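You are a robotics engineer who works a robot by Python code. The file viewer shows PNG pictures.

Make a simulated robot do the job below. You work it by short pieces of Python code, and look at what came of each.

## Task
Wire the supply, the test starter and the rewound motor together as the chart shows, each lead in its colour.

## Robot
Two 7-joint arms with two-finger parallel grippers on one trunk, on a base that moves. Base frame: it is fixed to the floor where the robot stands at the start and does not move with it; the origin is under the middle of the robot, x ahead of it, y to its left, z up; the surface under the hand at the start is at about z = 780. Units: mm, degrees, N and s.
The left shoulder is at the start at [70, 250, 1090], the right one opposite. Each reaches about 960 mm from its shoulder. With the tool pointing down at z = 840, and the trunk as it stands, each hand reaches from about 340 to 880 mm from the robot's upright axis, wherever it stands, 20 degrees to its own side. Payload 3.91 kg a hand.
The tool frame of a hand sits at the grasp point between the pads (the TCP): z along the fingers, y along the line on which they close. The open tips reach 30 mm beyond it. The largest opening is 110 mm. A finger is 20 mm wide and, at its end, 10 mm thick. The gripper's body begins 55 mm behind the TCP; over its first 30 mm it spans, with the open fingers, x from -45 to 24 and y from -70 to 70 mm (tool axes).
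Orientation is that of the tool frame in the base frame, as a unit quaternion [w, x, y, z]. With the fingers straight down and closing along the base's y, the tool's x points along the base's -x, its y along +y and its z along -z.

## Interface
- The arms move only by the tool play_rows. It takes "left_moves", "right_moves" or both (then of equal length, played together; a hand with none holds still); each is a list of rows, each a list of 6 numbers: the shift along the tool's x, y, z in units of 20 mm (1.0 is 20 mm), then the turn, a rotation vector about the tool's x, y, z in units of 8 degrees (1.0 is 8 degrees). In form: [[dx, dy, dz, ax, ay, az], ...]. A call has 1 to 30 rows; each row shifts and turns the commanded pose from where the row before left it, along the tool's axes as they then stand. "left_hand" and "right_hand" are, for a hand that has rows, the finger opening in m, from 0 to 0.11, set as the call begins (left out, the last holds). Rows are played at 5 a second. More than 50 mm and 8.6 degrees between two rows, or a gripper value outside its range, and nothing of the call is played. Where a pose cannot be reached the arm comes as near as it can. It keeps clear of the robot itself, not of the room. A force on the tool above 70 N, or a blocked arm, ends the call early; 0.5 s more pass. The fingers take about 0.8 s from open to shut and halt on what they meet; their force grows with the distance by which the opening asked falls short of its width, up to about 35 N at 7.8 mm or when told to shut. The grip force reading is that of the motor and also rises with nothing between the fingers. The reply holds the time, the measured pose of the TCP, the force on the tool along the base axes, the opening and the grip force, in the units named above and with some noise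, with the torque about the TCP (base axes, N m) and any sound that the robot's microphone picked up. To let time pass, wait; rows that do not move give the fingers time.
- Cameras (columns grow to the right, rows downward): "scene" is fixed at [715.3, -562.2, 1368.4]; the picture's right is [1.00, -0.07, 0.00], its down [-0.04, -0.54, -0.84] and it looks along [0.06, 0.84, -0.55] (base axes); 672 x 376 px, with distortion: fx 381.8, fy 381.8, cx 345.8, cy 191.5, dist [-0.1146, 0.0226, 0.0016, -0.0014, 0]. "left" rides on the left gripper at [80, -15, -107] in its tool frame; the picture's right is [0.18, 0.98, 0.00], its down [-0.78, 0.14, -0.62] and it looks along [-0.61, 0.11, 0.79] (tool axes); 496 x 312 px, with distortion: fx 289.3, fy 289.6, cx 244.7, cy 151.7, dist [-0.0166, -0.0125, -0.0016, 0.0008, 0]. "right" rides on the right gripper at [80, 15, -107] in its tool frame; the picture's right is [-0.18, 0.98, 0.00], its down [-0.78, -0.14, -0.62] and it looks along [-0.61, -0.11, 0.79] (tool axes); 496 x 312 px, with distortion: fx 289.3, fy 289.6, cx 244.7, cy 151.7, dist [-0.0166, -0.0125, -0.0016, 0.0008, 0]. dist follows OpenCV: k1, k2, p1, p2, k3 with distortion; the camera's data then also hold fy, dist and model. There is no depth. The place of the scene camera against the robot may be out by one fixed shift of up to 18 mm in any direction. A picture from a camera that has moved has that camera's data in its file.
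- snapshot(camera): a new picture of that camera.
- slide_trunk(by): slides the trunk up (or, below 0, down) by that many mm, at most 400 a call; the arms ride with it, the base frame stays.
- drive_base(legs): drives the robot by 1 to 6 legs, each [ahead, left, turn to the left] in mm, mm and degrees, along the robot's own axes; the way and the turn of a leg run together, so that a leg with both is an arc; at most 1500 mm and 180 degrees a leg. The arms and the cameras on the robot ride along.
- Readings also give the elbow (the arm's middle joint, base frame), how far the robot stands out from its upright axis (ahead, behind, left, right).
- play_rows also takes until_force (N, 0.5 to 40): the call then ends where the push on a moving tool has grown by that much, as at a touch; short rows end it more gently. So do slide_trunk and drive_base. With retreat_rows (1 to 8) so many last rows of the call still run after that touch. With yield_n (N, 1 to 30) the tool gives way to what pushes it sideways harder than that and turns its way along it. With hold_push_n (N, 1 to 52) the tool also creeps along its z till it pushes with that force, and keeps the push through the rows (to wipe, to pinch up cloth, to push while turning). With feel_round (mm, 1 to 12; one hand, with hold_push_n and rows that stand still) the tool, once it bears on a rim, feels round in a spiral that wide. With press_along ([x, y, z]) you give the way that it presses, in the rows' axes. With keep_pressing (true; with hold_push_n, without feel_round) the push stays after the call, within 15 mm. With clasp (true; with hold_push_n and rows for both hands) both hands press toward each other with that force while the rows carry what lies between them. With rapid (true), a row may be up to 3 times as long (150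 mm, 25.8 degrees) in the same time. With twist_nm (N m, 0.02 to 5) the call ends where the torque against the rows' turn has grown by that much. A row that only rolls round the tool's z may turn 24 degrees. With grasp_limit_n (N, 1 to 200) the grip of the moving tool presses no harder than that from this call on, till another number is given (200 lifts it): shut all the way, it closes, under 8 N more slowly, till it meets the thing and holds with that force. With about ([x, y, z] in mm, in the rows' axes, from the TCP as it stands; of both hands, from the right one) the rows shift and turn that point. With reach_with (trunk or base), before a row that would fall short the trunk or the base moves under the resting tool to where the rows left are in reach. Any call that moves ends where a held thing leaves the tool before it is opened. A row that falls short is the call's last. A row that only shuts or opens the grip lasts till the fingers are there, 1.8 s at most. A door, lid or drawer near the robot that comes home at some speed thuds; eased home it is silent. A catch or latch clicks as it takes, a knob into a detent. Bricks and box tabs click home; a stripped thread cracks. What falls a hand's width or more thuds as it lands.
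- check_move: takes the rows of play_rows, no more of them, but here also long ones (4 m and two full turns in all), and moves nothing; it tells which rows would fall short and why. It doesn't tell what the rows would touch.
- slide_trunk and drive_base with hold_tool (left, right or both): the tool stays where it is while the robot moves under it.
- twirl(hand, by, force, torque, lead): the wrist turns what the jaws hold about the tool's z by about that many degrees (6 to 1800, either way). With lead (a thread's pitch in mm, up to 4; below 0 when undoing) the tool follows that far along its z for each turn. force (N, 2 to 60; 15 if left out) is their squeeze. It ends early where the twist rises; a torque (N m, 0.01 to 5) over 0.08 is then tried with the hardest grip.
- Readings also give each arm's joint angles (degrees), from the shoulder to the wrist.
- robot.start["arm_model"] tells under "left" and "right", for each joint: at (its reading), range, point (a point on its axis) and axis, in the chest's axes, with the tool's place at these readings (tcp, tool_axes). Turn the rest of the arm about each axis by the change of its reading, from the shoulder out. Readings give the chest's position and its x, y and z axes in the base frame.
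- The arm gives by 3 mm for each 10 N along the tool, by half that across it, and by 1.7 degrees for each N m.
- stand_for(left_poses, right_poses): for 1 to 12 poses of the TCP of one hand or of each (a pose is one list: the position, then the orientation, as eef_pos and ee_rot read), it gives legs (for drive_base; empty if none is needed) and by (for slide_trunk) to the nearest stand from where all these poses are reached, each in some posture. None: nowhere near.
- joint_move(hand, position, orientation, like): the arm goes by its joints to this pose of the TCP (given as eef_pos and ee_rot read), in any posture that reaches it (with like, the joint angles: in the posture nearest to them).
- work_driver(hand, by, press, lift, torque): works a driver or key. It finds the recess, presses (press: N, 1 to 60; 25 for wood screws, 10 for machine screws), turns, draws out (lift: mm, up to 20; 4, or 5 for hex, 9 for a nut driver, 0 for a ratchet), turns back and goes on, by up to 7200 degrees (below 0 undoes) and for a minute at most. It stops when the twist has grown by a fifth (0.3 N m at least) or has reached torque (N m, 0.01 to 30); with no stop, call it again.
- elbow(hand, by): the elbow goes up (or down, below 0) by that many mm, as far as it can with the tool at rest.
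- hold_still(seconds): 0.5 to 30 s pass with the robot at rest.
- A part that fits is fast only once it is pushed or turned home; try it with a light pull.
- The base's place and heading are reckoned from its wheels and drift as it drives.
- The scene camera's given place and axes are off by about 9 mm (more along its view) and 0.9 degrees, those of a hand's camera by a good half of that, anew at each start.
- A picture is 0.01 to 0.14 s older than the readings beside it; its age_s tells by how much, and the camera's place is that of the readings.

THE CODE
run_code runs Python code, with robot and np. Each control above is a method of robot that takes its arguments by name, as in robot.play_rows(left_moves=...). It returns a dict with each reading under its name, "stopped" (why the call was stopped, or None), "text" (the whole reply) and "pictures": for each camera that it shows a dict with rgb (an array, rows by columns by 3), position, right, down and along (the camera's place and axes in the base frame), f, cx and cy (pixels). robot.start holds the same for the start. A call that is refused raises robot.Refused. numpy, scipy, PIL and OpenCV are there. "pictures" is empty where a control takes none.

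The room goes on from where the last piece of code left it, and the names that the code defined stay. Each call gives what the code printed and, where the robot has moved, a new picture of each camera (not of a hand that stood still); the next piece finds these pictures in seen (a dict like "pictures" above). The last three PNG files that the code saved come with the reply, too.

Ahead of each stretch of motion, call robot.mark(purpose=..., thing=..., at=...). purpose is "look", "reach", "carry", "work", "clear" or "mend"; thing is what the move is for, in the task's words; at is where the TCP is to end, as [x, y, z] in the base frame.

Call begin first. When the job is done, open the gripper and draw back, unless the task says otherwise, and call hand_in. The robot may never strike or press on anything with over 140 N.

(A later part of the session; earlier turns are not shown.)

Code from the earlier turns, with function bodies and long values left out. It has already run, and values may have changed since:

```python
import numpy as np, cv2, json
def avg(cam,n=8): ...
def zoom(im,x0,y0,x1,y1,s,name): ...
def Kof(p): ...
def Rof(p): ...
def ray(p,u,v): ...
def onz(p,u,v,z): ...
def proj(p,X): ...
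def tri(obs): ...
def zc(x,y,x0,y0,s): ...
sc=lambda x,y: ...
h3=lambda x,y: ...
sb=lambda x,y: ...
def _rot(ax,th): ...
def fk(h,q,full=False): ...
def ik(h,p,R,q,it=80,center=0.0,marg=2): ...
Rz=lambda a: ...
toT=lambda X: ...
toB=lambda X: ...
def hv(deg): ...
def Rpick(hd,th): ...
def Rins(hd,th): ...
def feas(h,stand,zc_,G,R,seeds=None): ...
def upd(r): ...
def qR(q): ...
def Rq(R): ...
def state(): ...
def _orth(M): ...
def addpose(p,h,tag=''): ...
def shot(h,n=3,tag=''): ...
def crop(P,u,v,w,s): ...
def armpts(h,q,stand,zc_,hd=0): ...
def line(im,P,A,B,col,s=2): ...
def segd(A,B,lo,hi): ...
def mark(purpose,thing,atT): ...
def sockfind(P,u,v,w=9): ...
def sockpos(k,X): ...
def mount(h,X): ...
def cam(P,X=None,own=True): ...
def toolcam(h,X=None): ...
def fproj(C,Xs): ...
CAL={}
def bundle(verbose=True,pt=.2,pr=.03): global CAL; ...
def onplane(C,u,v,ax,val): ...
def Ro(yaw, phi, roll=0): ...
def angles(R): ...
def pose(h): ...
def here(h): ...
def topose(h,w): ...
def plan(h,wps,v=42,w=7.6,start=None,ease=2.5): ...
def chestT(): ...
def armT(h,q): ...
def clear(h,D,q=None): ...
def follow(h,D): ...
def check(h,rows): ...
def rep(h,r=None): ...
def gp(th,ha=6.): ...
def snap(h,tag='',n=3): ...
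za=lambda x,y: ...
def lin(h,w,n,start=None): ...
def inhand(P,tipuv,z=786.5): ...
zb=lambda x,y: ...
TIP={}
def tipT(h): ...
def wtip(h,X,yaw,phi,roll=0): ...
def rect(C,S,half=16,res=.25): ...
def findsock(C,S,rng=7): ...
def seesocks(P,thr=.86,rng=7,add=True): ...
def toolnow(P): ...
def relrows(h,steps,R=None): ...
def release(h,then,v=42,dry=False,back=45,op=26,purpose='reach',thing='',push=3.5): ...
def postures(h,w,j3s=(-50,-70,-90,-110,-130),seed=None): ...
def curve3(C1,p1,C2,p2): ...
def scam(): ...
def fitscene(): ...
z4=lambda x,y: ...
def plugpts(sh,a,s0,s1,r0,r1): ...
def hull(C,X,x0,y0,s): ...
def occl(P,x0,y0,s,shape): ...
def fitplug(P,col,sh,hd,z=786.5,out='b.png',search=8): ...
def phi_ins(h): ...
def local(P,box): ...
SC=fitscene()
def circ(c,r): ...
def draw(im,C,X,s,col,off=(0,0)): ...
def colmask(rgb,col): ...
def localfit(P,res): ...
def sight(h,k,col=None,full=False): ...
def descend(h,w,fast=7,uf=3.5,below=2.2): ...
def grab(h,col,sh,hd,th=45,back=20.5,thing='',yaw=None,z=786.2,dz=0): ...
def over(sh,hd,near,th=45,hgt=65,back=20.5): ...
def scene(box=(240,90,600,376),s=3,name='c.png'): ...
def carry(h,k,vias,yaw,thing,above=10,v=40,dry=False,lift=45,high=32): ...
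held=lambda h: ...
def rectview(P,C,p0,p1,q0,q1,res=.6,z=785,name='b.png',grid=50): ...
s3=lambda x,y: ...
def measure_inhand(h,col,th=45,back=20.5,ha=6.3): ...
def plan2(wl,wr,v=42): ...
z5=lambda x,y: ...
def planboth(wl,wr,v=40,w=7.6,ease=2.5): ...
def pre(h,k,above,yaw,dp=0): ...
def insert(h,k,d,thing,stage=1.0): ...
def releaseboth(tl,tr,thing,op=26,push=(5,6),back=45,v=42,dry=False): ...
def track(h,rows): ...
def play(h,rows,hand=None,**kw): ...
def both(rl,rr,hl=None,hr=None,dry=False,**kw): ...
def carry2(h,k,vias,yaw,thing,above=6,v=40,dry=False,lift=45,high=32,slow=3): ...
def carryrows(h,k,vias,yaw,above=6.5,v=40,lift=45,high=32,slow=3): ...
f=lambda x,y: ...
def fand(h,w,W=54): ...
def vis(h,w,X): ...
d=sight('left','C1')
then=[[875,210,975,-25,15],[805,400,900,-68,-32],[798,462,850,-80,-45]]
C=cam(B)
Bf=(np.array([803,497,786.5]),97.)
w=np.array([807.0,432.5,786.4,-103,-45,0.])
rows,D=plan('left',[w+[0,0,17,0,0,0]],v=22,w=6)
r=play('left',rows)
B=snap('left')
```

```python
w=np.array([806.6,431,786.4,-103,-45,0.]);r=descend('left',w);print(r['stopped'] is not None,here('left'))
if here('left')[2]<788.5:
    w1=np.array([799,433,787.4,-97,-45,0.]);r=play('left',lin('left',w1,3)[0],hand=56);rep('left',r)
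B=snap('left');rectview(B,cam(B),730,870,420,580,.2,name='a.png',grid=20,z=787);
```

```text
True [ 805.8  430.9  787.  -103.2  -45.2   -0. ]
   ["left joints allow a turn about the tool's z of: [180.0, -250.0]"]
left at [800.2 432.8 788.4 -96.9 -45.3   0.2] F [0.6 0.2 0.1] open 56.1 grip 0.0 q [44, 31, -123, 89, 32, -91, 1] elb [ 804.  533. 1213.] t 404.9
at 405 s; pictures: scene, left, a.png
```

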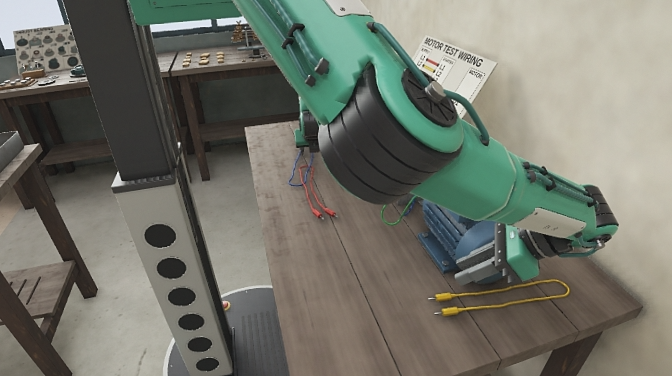

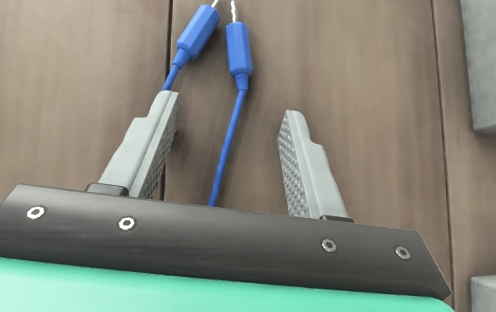

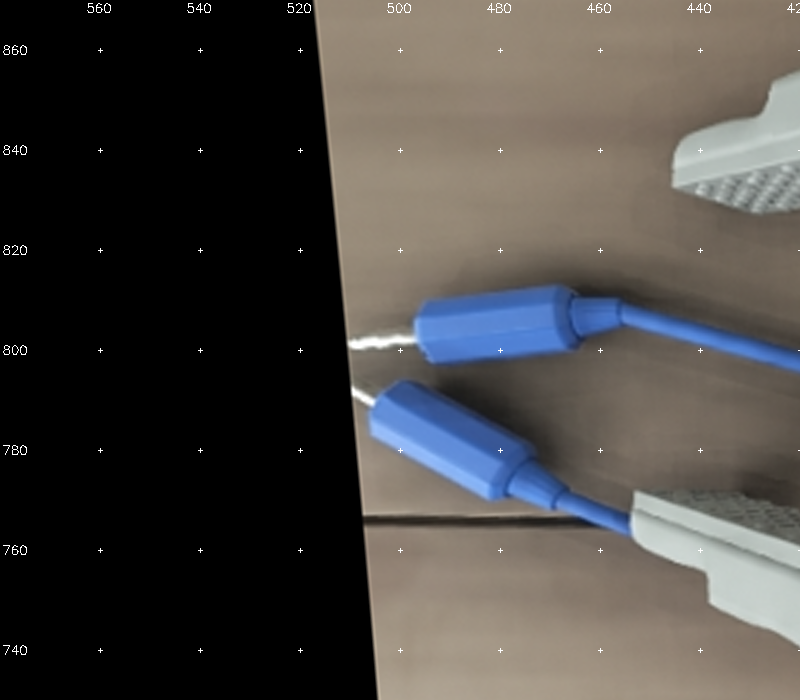

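```python
sh,hd,q=fitplug(B,'blue',*Bf,search=1,out=None)
if np.linalg.norm(sh-Bf[0])>4 or abs(hd-97)>6: sh,hd=Bf
g=np.r_[(sh-20.5*hv(hd))[:2],786.2,hd-180,-45,0]
rows,D=plan('left',[[802,441,795,-94,-45],g+[0,0,11,0,0,0]],v=12,w=5,ease=1.8);print(len(rows))
mark('reach','blue supply lead, first plug',topose('left',g)[0]);r=play('left',rows,hand=20);rep('left',r)
B=snap('left');sh,hd,q=fitplug(B,'blue',sh,hd,search=1)
```

```text
plug shoulder [803.2 493.7 786.5] heading 96.8 fit 0.91
6
   ["left joints allow a turn about the tool's z of: [180.0, -250.0]"]
left at [805.7 473.3 796.8 -83.  -44.8  -0. ] F [-0.   0.3 -0.4] open 20.1 grip 0.1 q [44, 37, -118, 88, 39, -88, 2] elb [ 792.  569. 1231.] t 406.6
plug shoulder [803.6 494.6 786.5] heading 97.0 fit 0.93
at 407 s; pictures: scene, left, b.png
```

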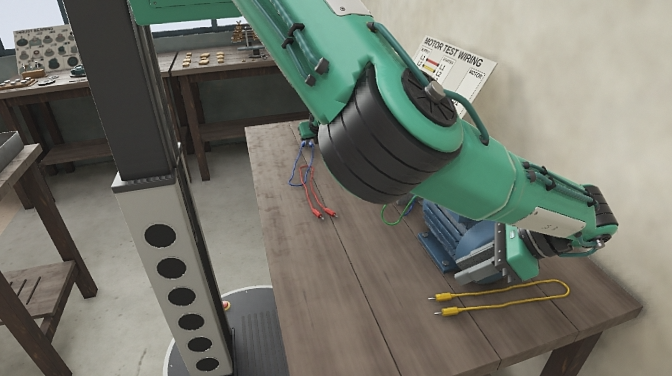

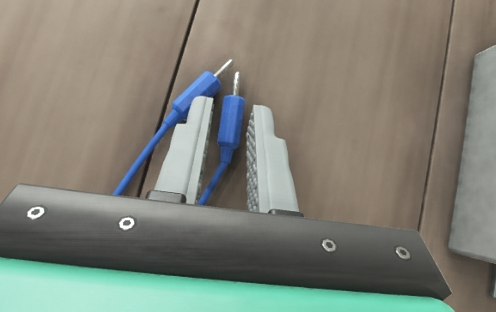

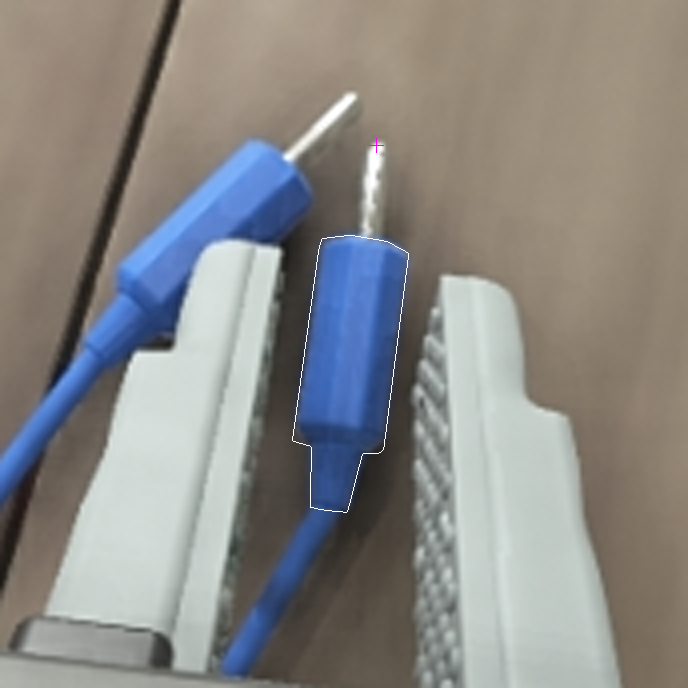

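```python
P=grab('left','blue',sh,hd,thing='blue supply lead, first plug')
if P is not None:
    vias=[[850,465,885,-58,-22],[935,468,925,-18,22]]
    rows,D=carryrows('left','sL3',vias,0);print(check('left',rows[:30]));print(sockpos('sL3',CAL),[round(CAL['_sd'][k],2) for k in CAL['_sd'] if k.startswith('su') or k.startswith('s')][:12])
```

```text
touch [806.5 475.1 788.3 -83.2 -44.9   0.1] [ 0.2 -0.6  0.5]
   ["left joints allow a turn about the tool's z of: [180.0, -240.0]"]
left at [806.1 475.  788.2 -83.2 -45.    0.1] F [-0.4 -0.3 -0.2] open 11.6 grip 34.8 q [43, 36, -118, 86, 39, -88, 2] elb [ 790.  564. 1224.] t 409.2
plug shoulder [803.1 493.7 788.3] heading 97.2 fit 0.91
tip in tool [19.2 -0.9 50.2] nominal [20.2  0.  51.4] axis [0.708, -0.006, 0.707] opening 11.6
left 24 {'table': 37} ([20.0, 59.0, -71.0, 97.0, -15.0, -37.0, 94.0], np.float64(0.0), 'forearm-motor', 416)
every row is in reach
[1011.3  472.6  839.9] [np.float64(0.48), np.float64(0.26), np.float64(0.42), np.float64(0.08), np.float64(1.16), np.float64(0.58), np.float64(1.81), np.float64(0.32), np.float64(0.05), np.float64(0.11), np.float64(0.14), np.float64(0.19)]
at 409 s; pictures: scene, left, b.png
```

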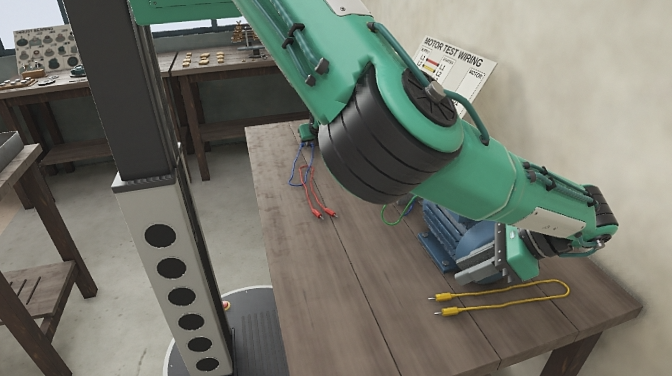

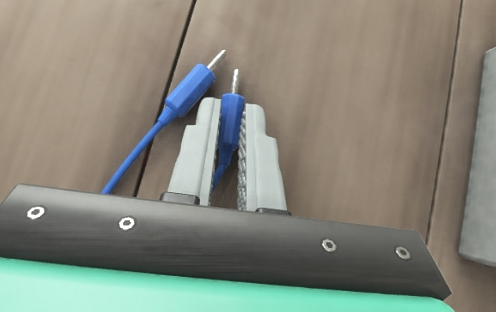

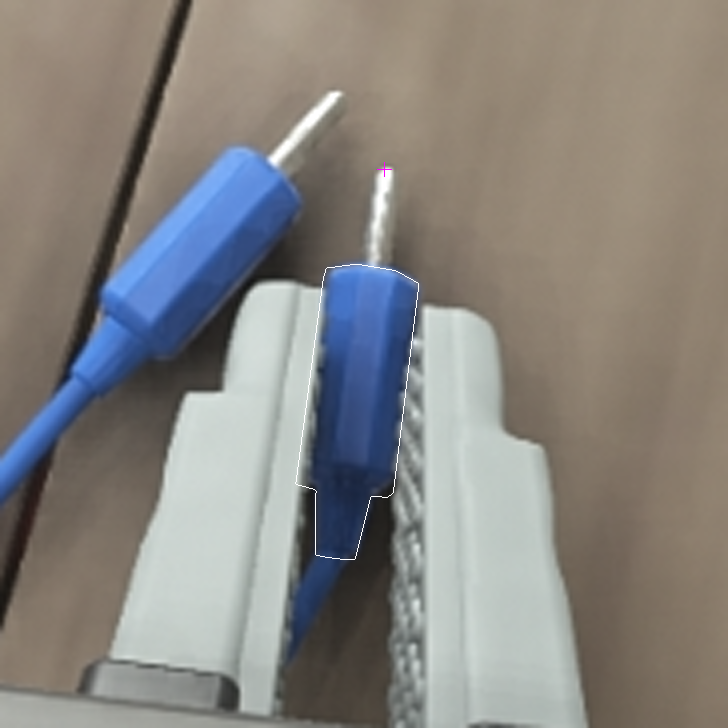

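```python
TIP['left']=TIP['left']+.9*np.array([-.707,0,.707]);TIP['left'][1]=-.5
rows,D=carryrows('left','sL3',vias,0,above=9)
mark('carry','blue lead to supply L3',topose('left',D[-1])[0]);r=play('left',rows);rep('left',r)
d=sight('left','sL3',full=True);print(sockpos('sL3',CAL))
S=scene((270,110,420,240),6)
```

```text
left 24 {'table': 37} ([20.0, 59.0, -72.0, 98.0, -15.0, -37.0, 94.0], np.float64(0.0), 'forearm-motor', 416)
   ["left joints allow a turn about the tool's z of: [310.0, -210.0]"]
left at [1010.3  473.9  883.2    0.2   44.7   -0.2] F [ 0.2 -1.2  0.2] open 11.6 grip 35.0 q [18, 59, -70, 97, -16, -36, 93] elb [ 645.  678. 1260.] t 414.4
  sL1 [348.97, 75.31] 0.96 [-2.2 -0.7];  sL2 [294.39, 65.11] 0.97 [-2.1 -0.4];  sL3 [237.03, 54.33] 0.96 [-2.3 -0.1];
socket-tip [ 0.2 -0.8 -9.3] axis tilt [-0.3 -0.2] pose corr [0.33, 0.11, 0.23, -0.02, -0.01, 0.0]
[1011.2  472.6  839.2]
at 415 s; pictures: scene, left, a.png, c.png
```

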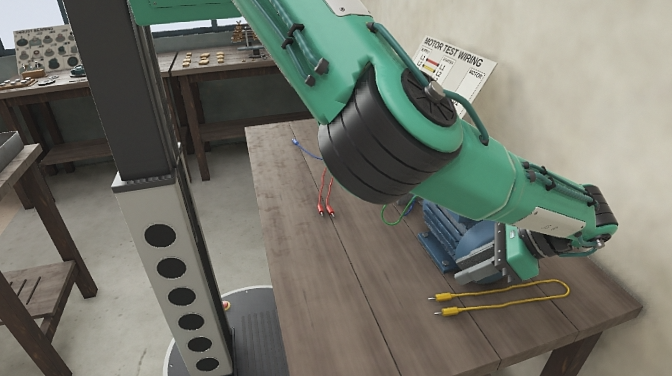

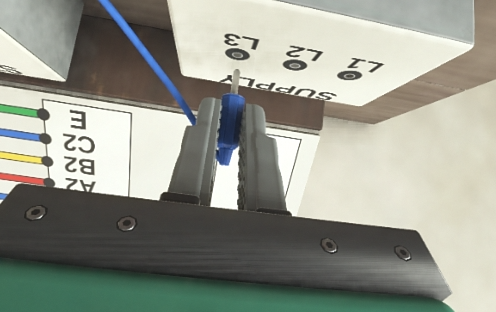

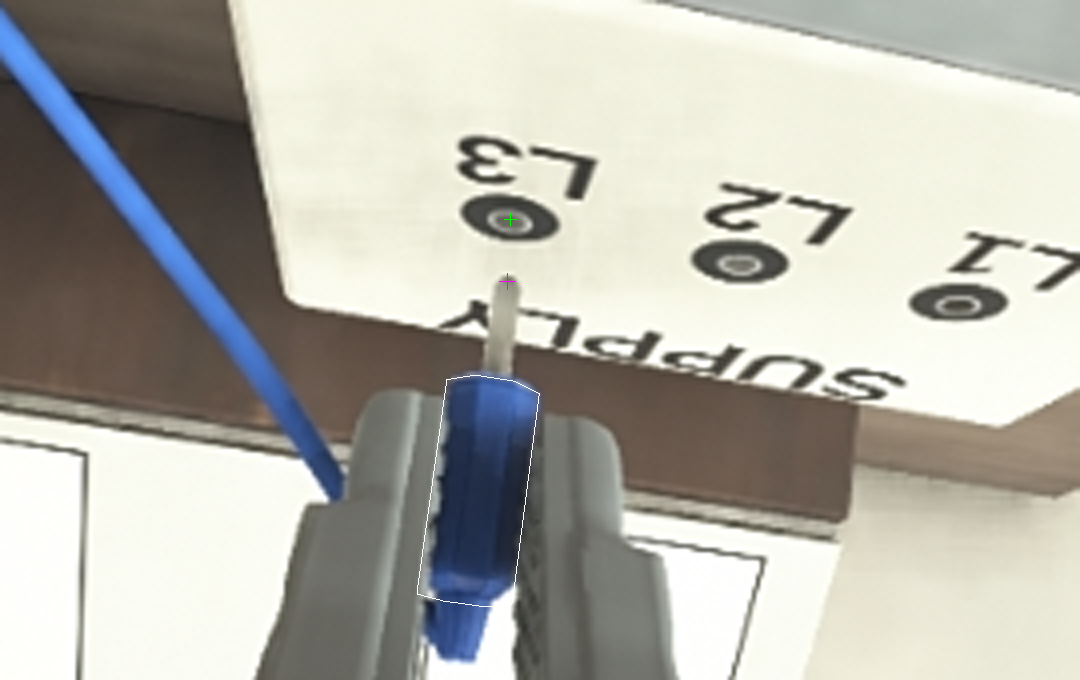

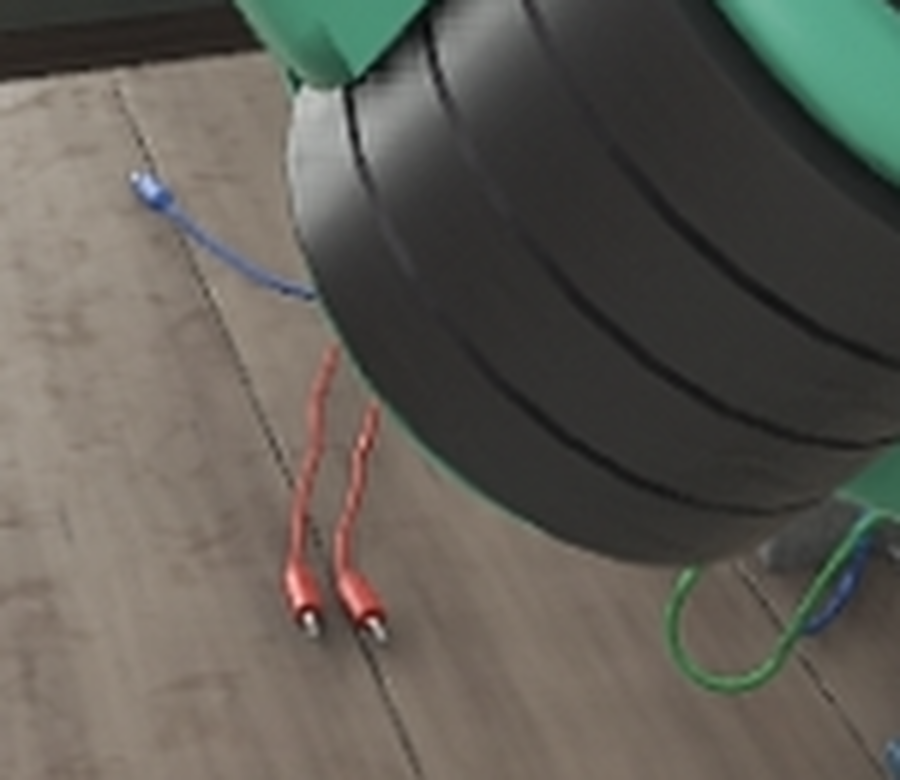

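```python
ok=insert('left','sL3',d,'blue plug into supply L3',stage=.5)
```

```text
sL1 [347.42, 84.15] 0.97 [-1.4  0.2];  sL2 [292.58, 74.01] 0.97 [-1.3  0.2];  sL3 [234.89, 63.45] 0.94 [-1.3  0.3];
rms 0.03 socket-tip [ 0.1 -1.3 -3.6] axis tilt [-0.5 -0.2] pose corr [0.89, -0.33, 0.16, 0.01, -0.03, -0.04]
 started [ 1.  -0.6  1. ] F [0.5 0.2 2.1] True
  sL1 [350.98, 88.87] 0.97 [-0.3  0.6];  sL2 [295.93, 78.88] 0.97 [-0.2  0.6];  sL3 [237.97, 68.49] 0.92 [-0.1  0.6];
rms 0.02 socket-tip [-0.4  0.8 -0.8] axis tilt [-0.1 -0.2] pose corr [0.3, -0.57, -0.07, 0.01, -0.01, -0.03]
   ["left joints allow a turn about the tool's z of: [310.0, -210.0]", "stopped in row 5 (left hand): the force on the tool changed by as much as was asked; the commanded pose now lies on the row's line, as far along as the tool got"]
left at [1010.6  473.   875.     0.1   44.9   -0.2] F [0.5 0.2 2.1] open 11.6 grip 34.9 q [18, 58, -70, 95, -18, -36, 95] elb [ 647.  673. 1256.] t 417.6
at 418 s; pictures: scene, left, a.png
```

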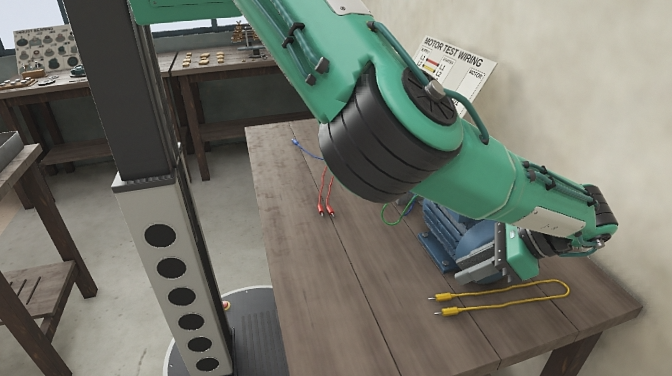

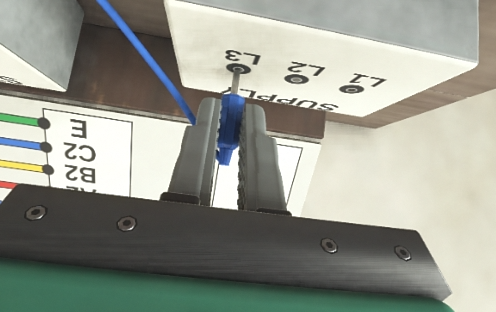

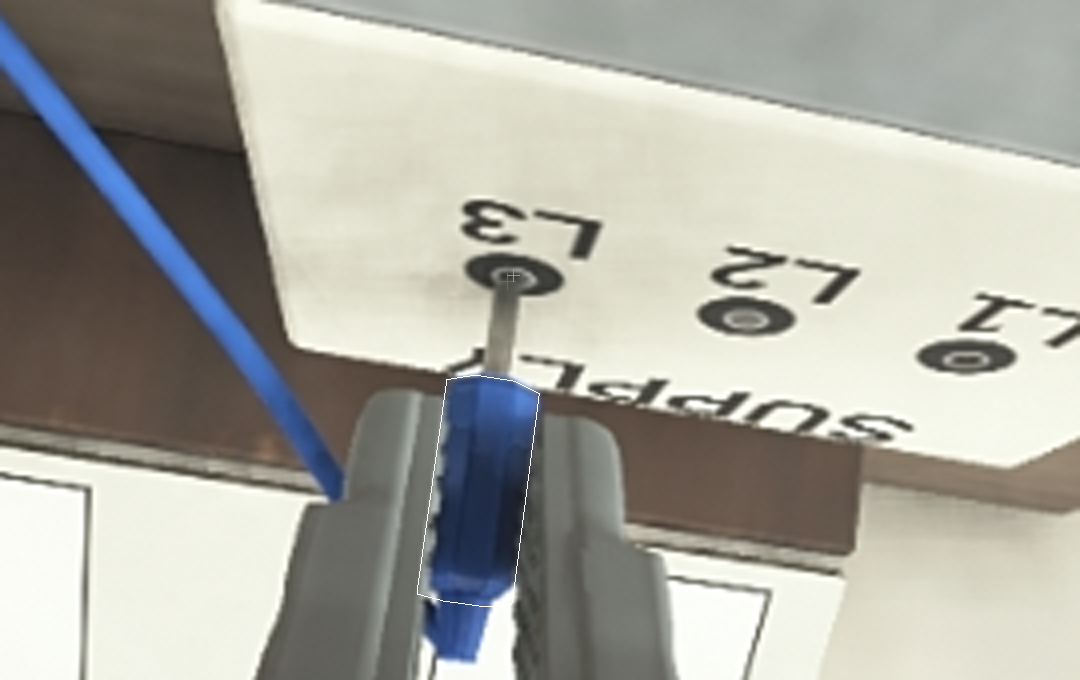

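```python
h='left';R=pose(h)[1];TIP[h]=TIP[h]+R.T@np.array([1.3,0,-.75])
mark('mend','blue plug into supply L3',pose(h)[0]+[-1.7,.9,-16])
r=play(h,relrows(h,[[-.3,.2,1.8],[-1.3,.7,0]],R));d=sight(h,'sL3')
```

```text
sL1 [346.82, 87.9] 0.96 [-0.   0.6];  sL2 [292.47, 78.06] 0.97 [0.2 0.7];  sL3 [235.44, 67.88] 0.93 [0.5 0.8];
rms 0.05 socket-tip [ 0.8 -0.6 -1.2] axis tilt [-0.  -0.2] pose corr [-0.36, -0.8, -0.0, 0.09, 0.01, -0.05]
at 418 s; pictures: scene, a.png
```

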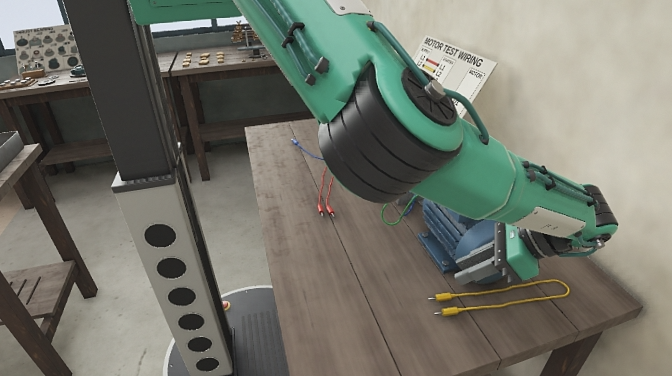

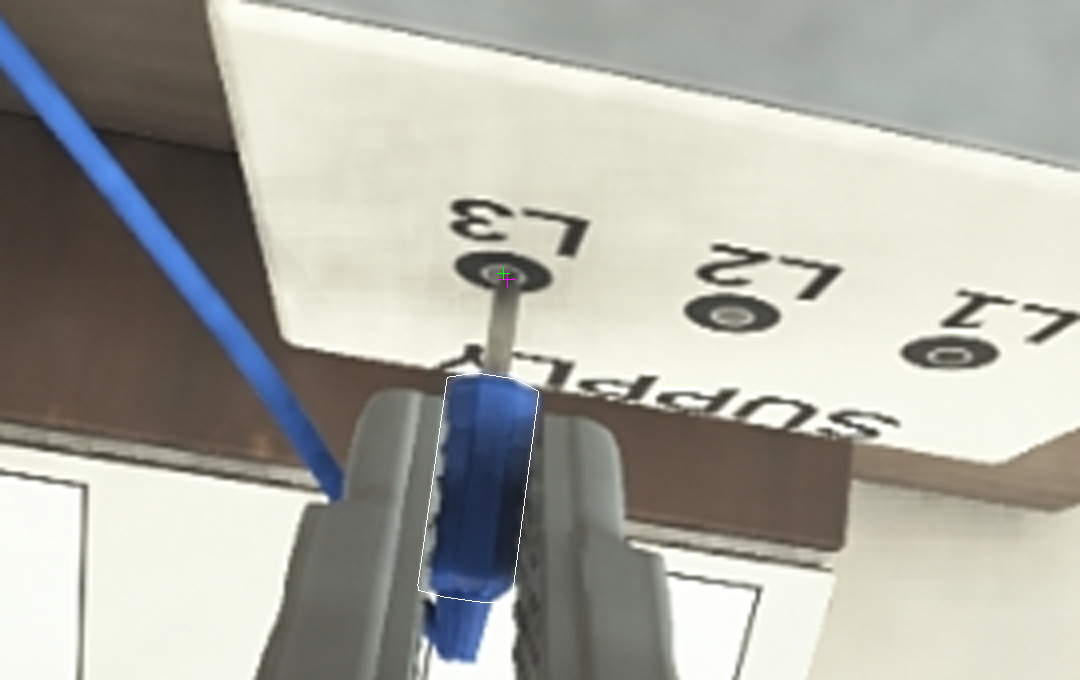

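```python
ok=insert('left','sL3',d*[.3,.5,1],'blue plug into supply L3',stage=3)
```

```text
started [-0.9 -1.4 -8.3] F [-1.5 -0.5  2.3] False
   ["left joints allow a turn about the tool's z of: [320.0, -220.0]", 'heard: snap']
left at [1008.2  474.1  859.6    0.2   45.8    0.1] F [-3.4  2.1 20.1] open 11.6 grip 34.9 q [16, 55, -69, 92, -22, -34, 97] elb [ 644.  665. 1243.] t 421.2
  sL1 [346.02, 114.68] 0.96 [1.5 2. ];  sL2 [290.95, 105.65] 0.95 [1.4 1.7];
rms 0.02 socket-tip [ 0.3  0.2 15.7] axis tilt [0.8 0.1] pose corr [0.09, -1.21, -0.44, -0.03, 0.0, -0.01]
SEATED depth 15.7 snap True
at 421 s; pictures: scene, left, a.png
```

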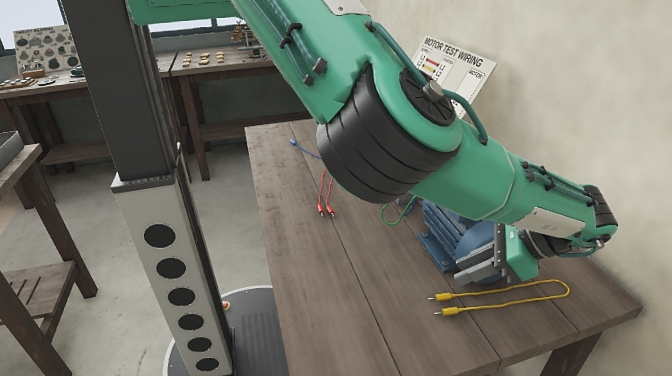

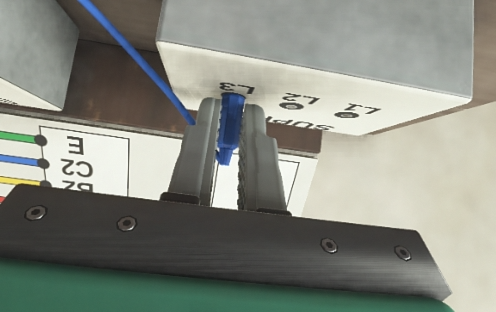

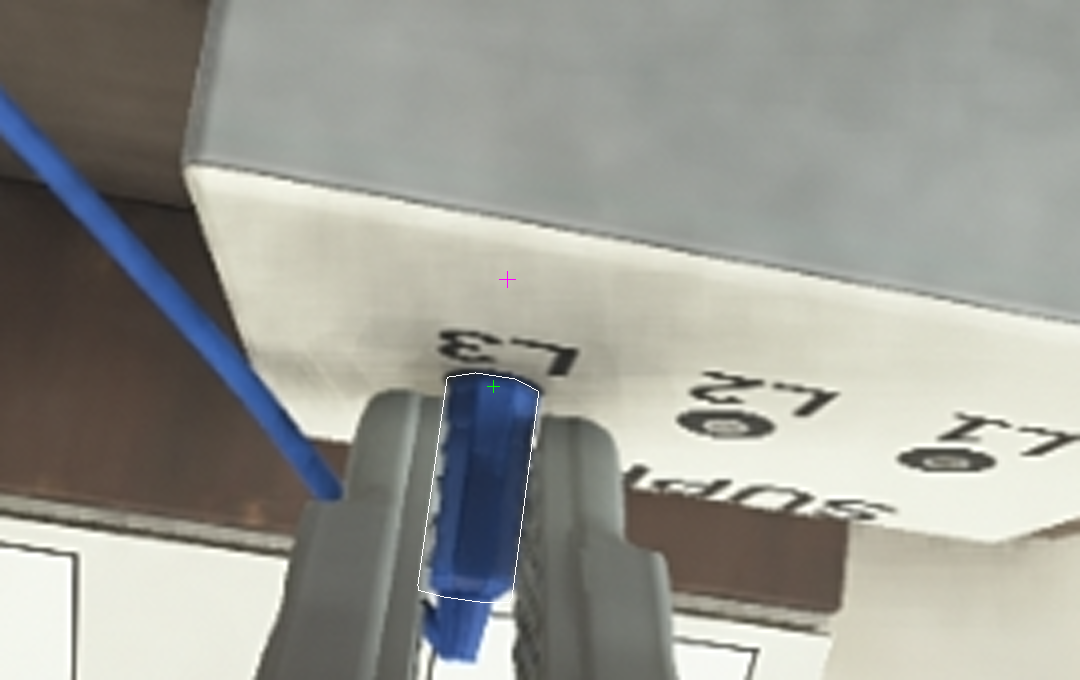

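```python
then=[[925,400,965,18,26],[850,285,955,48,0]]
r=release('left',then,push=5.5,op=24,thing=('blue plug in supply L3','red supply lead, first plug'))
B=snap('left');rectview(B,cam(B),700,1000,100,580,.5,name='a.png');
```

```text
13 {} ([19.0, 44.0, -62.0, 120.0, 37.0, -88.0, 112.0], np.float64(0.0), 'forearm-motor', 422) every row is in reach
   ["left joints allow a turn about the tool's z of: [330.0, -120.0]"]
left at [850.6 284.9 948.7  47.9  -0.8   0.8] F [-0.3  0.6 -0.1] open 24.7 grip 0.1 q [20, 44, -62, 119, 38, -88, 112] elb [ 678.  608. 1195.] t 424.9
at 425 s; pictures: scene, left, a.png
```

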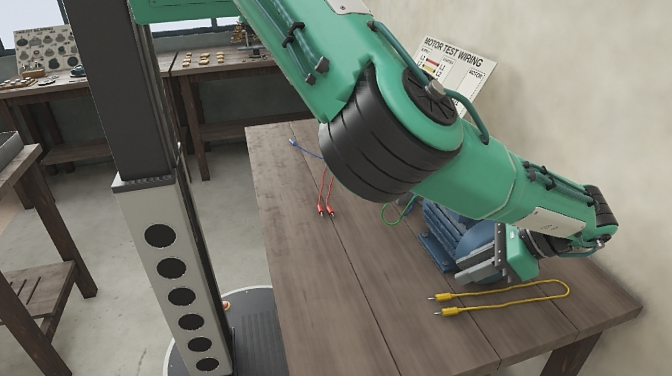

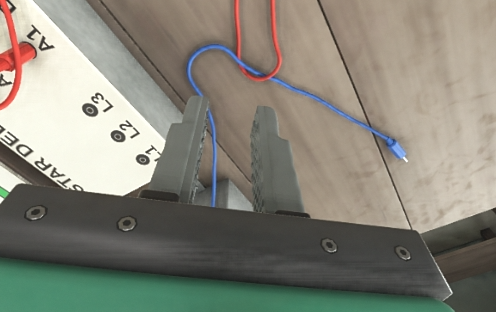

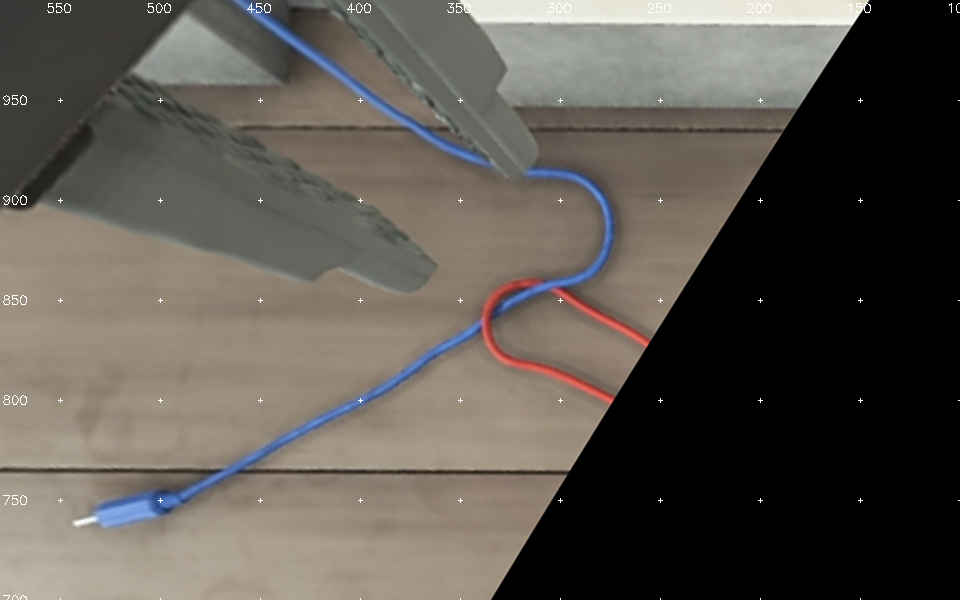

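```python
S=avg('scene',4);zoom(S['rgb'],305,190,345,225,24,'c.png')
t=onz(SC,322.2,215.6,786.5);e=onz(SC,319.3,203.5,786.5);hd=np.degrees(np.arctan2(*(t-e)[1::-1]));sh=t-16*hv(hd);print(sh,hd,np.linalg.norm(t-e))
w=over(sh,hd,90,hgt=58);rows,D=plan('left',[[785,160,895,78,-28],w]);print(w,len(rows),clear('left',D),follow('left',D),check('left',rows))
rows2,D2=plan('left',[w-[0,0,58,0,0,0]],start=w);print(follow('left',np.r_[D,D2]),check('left',rows+rows2))
```

```text
[745.2  65.7 786.5] -95.84332681843968 55.45383459463094
[747.6  89.1 844.   84.2 -45.    0. ] 10 {} ([-3.0, 29.0, -55.0, 100.0, 55.0, -45.0, 118.0], np.float64(0.0), 'forearm-motor', 361) every row is in reach
([-2.0, 26.0, -57.0, 89.0, 61.0, -39.0, 109.0], np.float64(0.0), 'forearm-motor', 359) every row is in reach
at 425 s; pictures: scene, c.png
```

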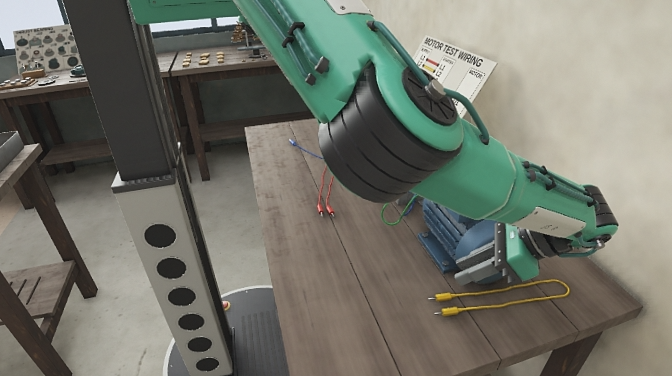

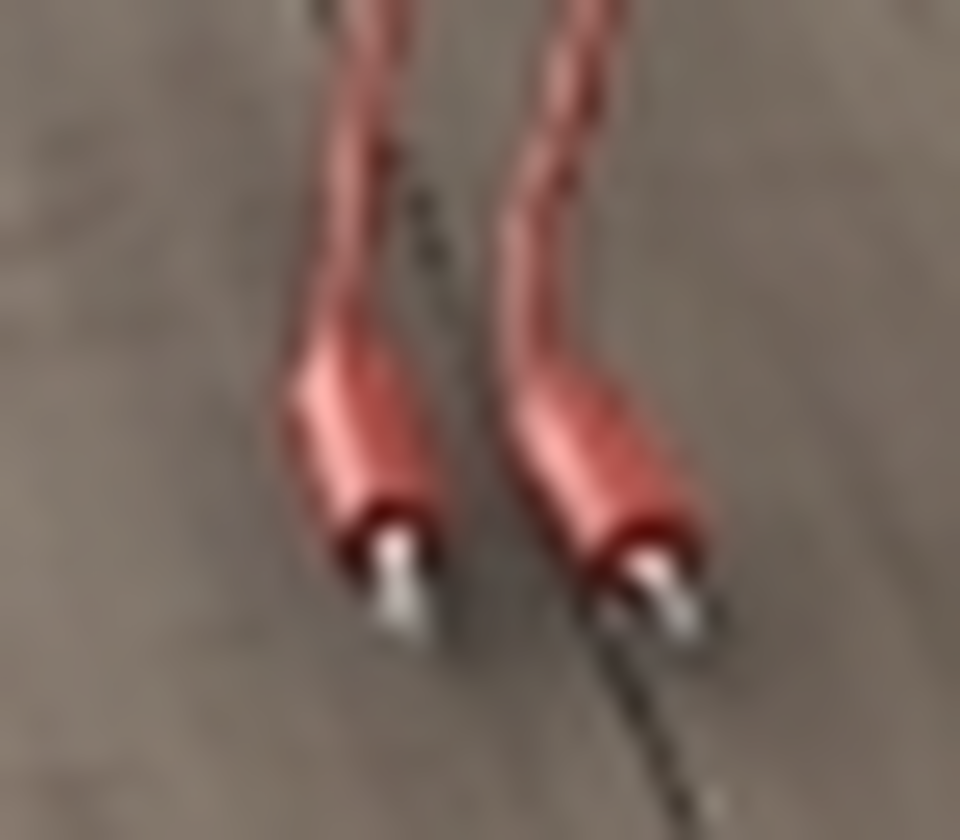

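```python
mark('reach','red supply lead, first plug',topose('left',w)[0]);r=play('left',rows,hand=19);rep('left',r)
B=snap('left');sh,hd,q=fitplug(B,'red',sh,hd,search=4);rectview(B,cam(B),700,820,30,170,.2,name='a.png',grid=20,z=787);
```

```text
["left joints allow a turn about the tool's z of: [360.0, -90.0]"]
left at [748.   86.9 844.   84.4 -45.2  -0.2] F [ 0.5 -0.5 -0.1] open 19.4 grip 0.0 q [-3, 29, -55, 100, 54, -44, 118] elb [ 560.  523. 1114.] t 427.3
plug shoulder [743.4  69.  786.5] heading -93.8 fit 0.95
at 427 s; pictures: scene, left, b.png, a.png
```

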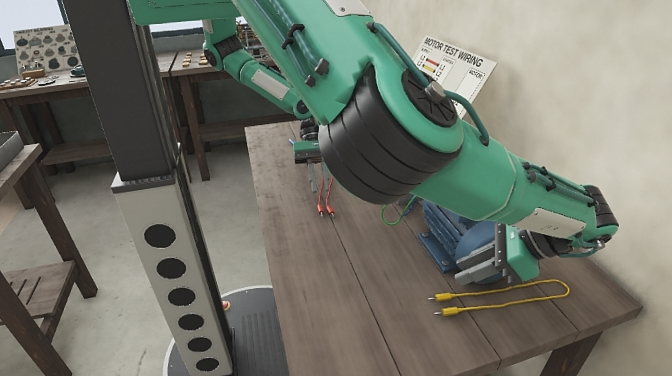

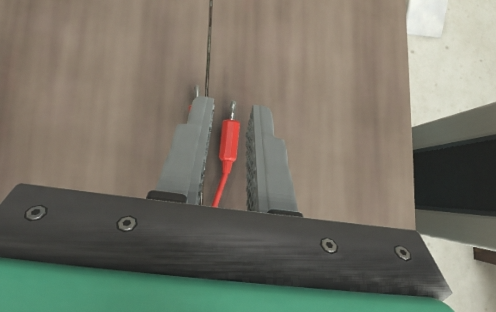

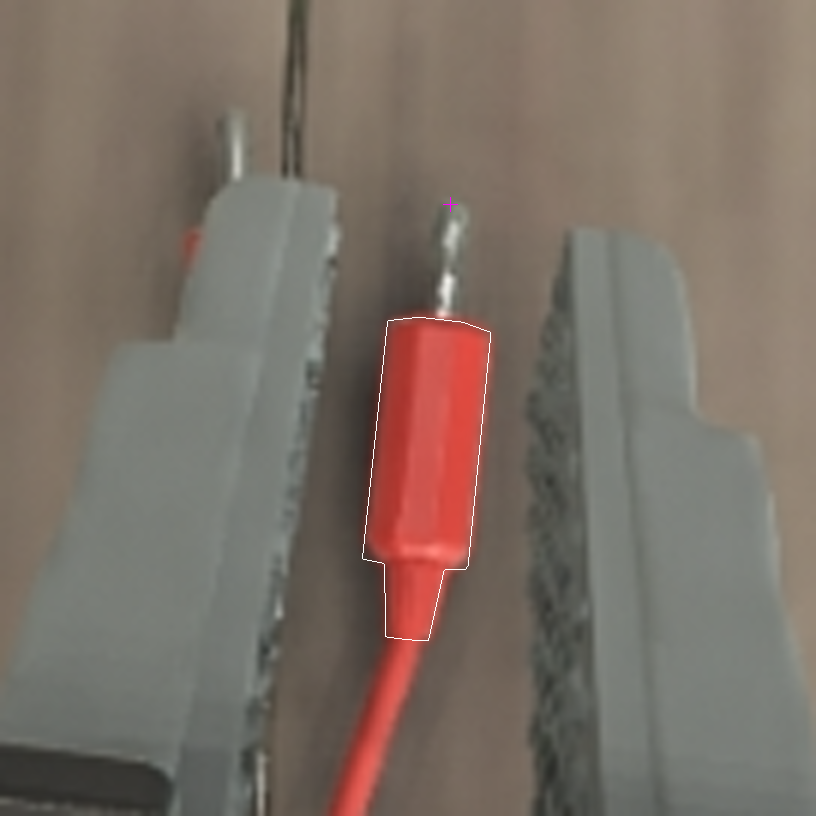

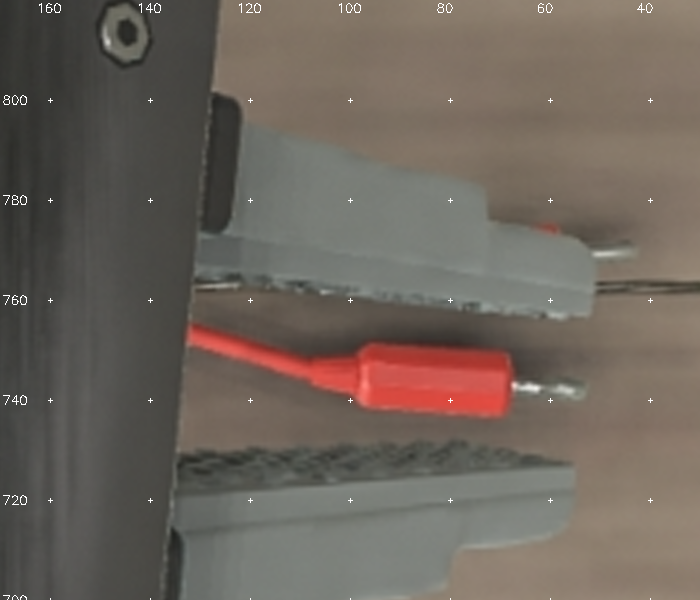

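```python
P=grab('left','red',sh+[-1.3,0,0],hd,thing='red supply lead, first plug')
if P is not None:
    vias=[[780,230,890,62,-30],[850,430,925,30,0],[945,525,935,8,28]]
    rows,D=carryrows('left','sL1',vias,3);print(check('left',rows[:30]))
```

```text
touch [744.3  89.1 798.9  86.1 -45.2  -0.2] [-0.7  0.5  1.6]
   ["left joints allow a turn about the tool's z of: [360.0, -90.0]", "stopped in row 2 (left hand): the force on the tool changed by as much as was asked; the commanded pose now lies on the row's line, as far along as the tool got"]
left at [744.3  89.1 798.9  86.1 -45.2  -0.2] F [-0.7  0.5  1.6] open 19.3 grip 0.0 q [-3, 27, -56, 92, 58, -38, 112] elb [ 558.  513. 1108.] t 429.4
at 429 s; pictures: scene, left
```

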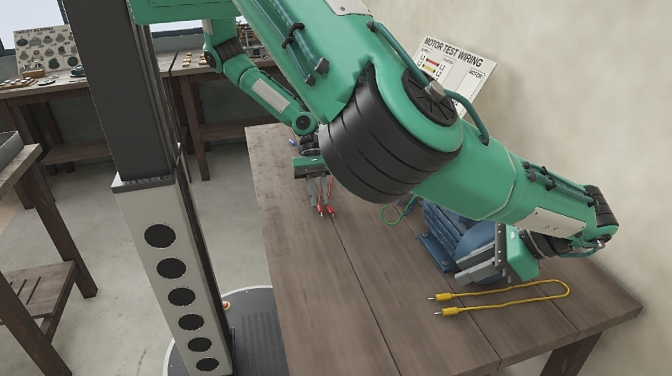

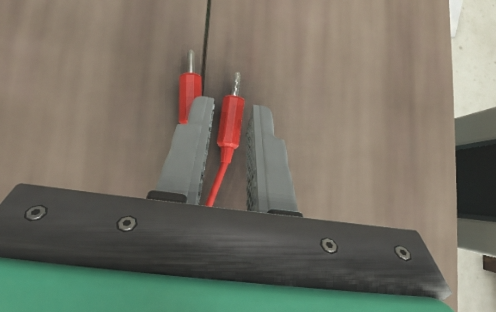

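```python
h='left';R=pose(h)[1];mark('mend','red supply lead, nudge the neighbouring plug aside',pose(h)[0])
r=play(h,relrows(h,[[0,0,-.8],[0,0,0]],R),hand=35);rep(h,r)
B=snap('left');rectview(B,cam(B),700,820,30,170,.2,name='a.png',grid=20,z=787);
```

```text
["left joints allow a turn about the tool's z of: [360.0, -90.0]"]
left at [744.5  91.4 797.3  86.1 -45.1  -0.3] F [-0.3  0.5  1.6] open 35.4 grip 0.0 q [-3, 27, -56, 91, 58, -38, 112] elb [ 557.  510. 1112.] t 430.4
at 430 s; pictures: scene, left, a.png
```

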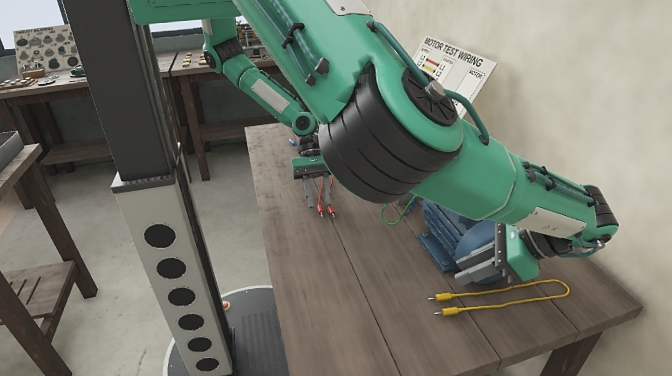

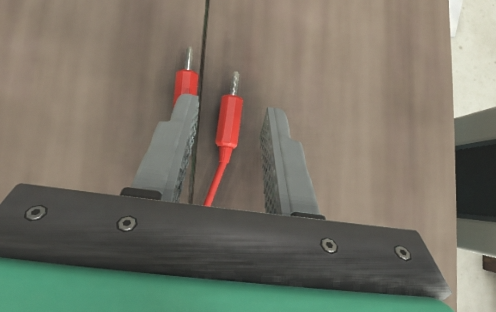

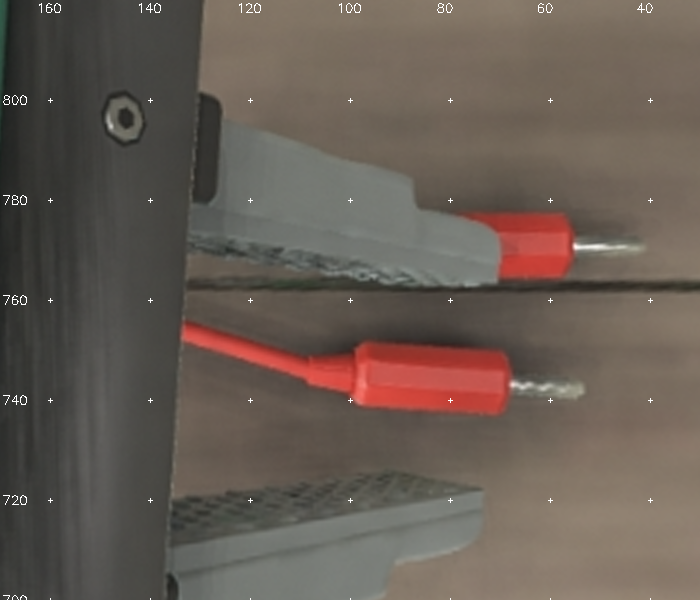

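```python
sh,hd,q=fitplug(B,'red',sh,hd,search=1,out=None)
mark('reach','red supply lead, first plug',pose(h)[0]+[-1,-2,-11])
r=play(h,relrows(h,[[0,0,3]],R))
r=play(h,relrows(h,[[-.8,-1,0],[0,0,0]],R),hand=18.5)
B=snap('left');sh,hd,q=fitplug(B,'red',sh,hd,search=1,out=None);w=here(h)
g=np.r_[(sh-20.5*hv(hd))[:2]+[-.9,0],786.2];print('hand',w,'target',g)
dv=g-w[:3];r=play(h,relrows(h,[[dv[0],dv[1],-1.5]]+[[0,0,(dv[2]-.7)/6]]*6,R),until_force=3.5);rep(h,r)
```

```text
plug shoulder [743.6  69.9 786.5] heading -93.5 fit 0.94
plug shoulder [742.5  68.5 786.5] heading -93.5 fit 0.93
hand [743.   87.8 799.4  86.2 -45.1  -0.1] target [742.9  88.9 786.2]
   ["left joints allow a turn about the tool's z of: [360.0, -90.0]", "stopped in row 7 (left hand): the force on the tool changed by as much as was asked; the commanded pose now lies on the row's line, as far along as the tool got"]
left at [743.9  88.8 786.8  86.2 -45.2  -0.2] F [-1.7 -1.6  1.1] open 18.5 grip 0.2 q [-3, 26, -57, 89, 59, -37, 111] elb [ 561.  507. 1106.] t 433.6
at 434 s; pictures: scene, left
```

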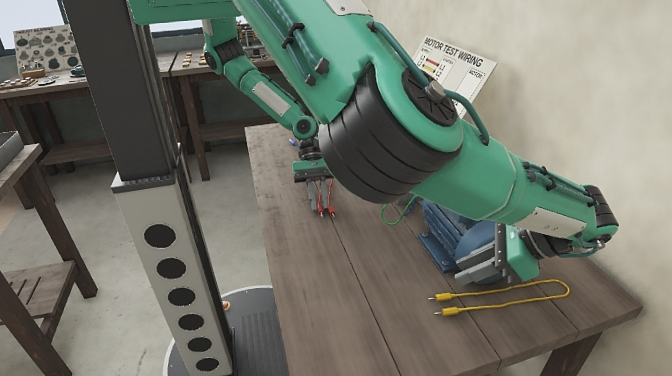

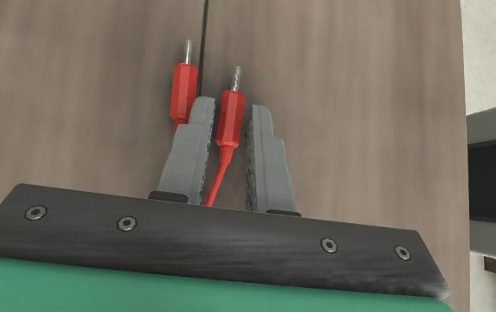

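```python
r=play(h,[[0]*6]*3,hand=0);rep(h,r);P=measure_inhand(h,'red')
vias=[[780,230,890,62,-30],[850,430,925,30,0],[945,525,935,8,28]]
rows,D=carryrows('left','sL1',vias,3,above=8);print(check('left',rows[:30]))
```

```text
["left joints allow a turn about the tool's z of: [360.0, -90.0]"]
left at [743.7  88.4 786.9  86.2 -45.2  -0.1] F [0.4 0.4 0.6] open 11.4 grip 35.0 q [-3, 26, -57, 89, 59, -38, 111] elb [ 561.  507. 1106.] t 434.6
plug shoulder [743.   68.4 787. ] heading 266.7 fit 0.87
tip in tool [19.9 -0.7 51.1] nominal [20.2  0.  51.4] axis [0.705, -0.008, 0.709] opening 11.4
left 24 {'table': 35} ([7.0, 61.0, -54.0, 93.0, -11.0, -29.0, 86.0], np.float64(0.0), 'forearm-motor', 364)
every row is in reach
at 435 s; pictures: scene, left, b.png
```

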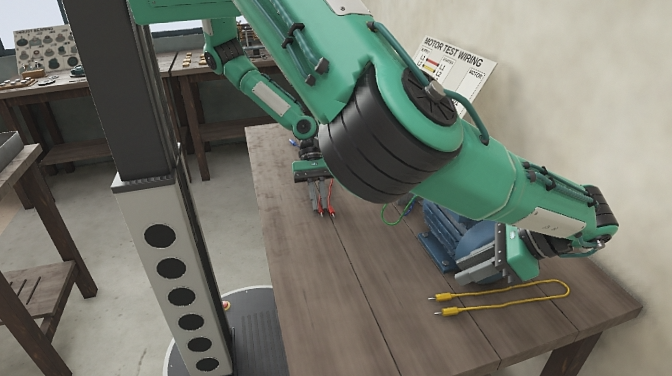

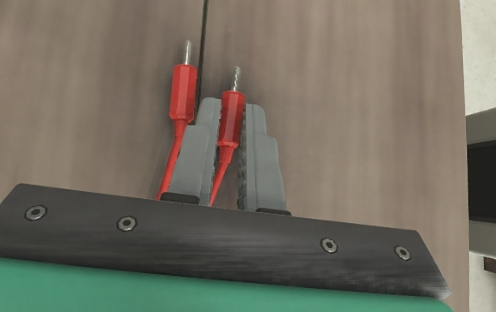

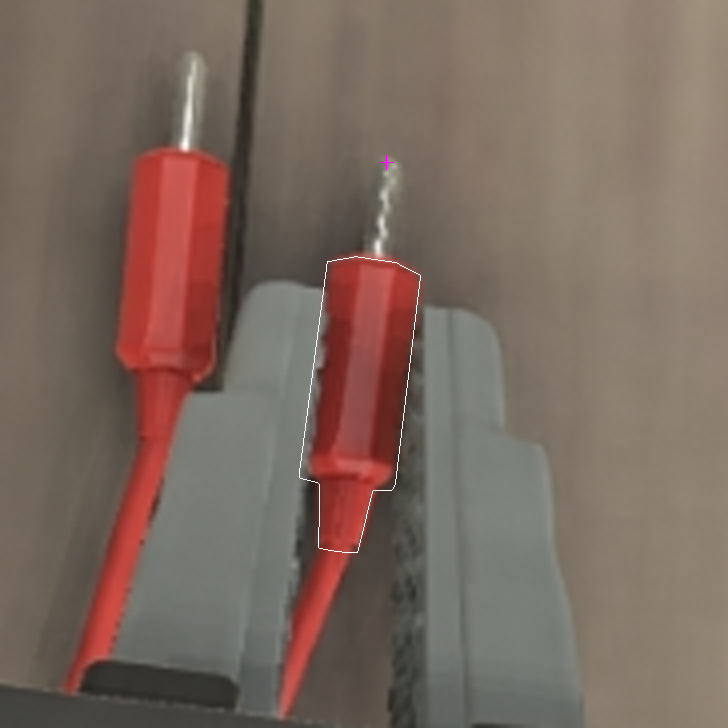

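```python
TIP['left'][1]=-.3
vias=[[785,220,915,62,-33],[860,420,950,30,-4],[945,525,940,8,28]]
rows,D=carryrows('left','sL1',vias,3,above=8);t_=check('left',rows[:30]);print(t_)
if 'every row' in t_:
    mark('carry','red lead to supply L1',topose('left',D[-1])[0]);r=play('left',rows);rep('left',r)
    d=sight('left','sL1',full=True);print(sockpos('sL1',CAL));S=scene((270,110,420,240),6)
```

```text
left 25 {'table': 35} ([7.0, 61.0, -53.0, 93.0, -11.0, -29.0, 85.0], np.float64(0.0), 'forearm-motor', 364)
every row is in reach
   ["left joints allow a turn about the tool's z of: [320.0, -220.0]"]
left at [1011.9  542.9  883.6    3.1   44.6    0.3] F [-0.8 -0.6 -0.3] open 11.4 grip 35.2 q [6, 59, -52, 93, -11, -29, 84] elb [ 602.  681. 1258.] t 440.0
  sL1 [237.56, 52.41] 0.98 [-0.8  1. ];  sL2 [176.2, 40.21] 0.97 [-0.7  0.8];
socket-tip [-1.2 -1.  -8.3] axis tilt [-0.2  0.3] pose corr [0.72, -0.49, -0.05, 0.01, -0.02, -0.01]
[1011.1  541.1  839.3]
at 444 s; pictures: scene, left, a.png, c.png
```

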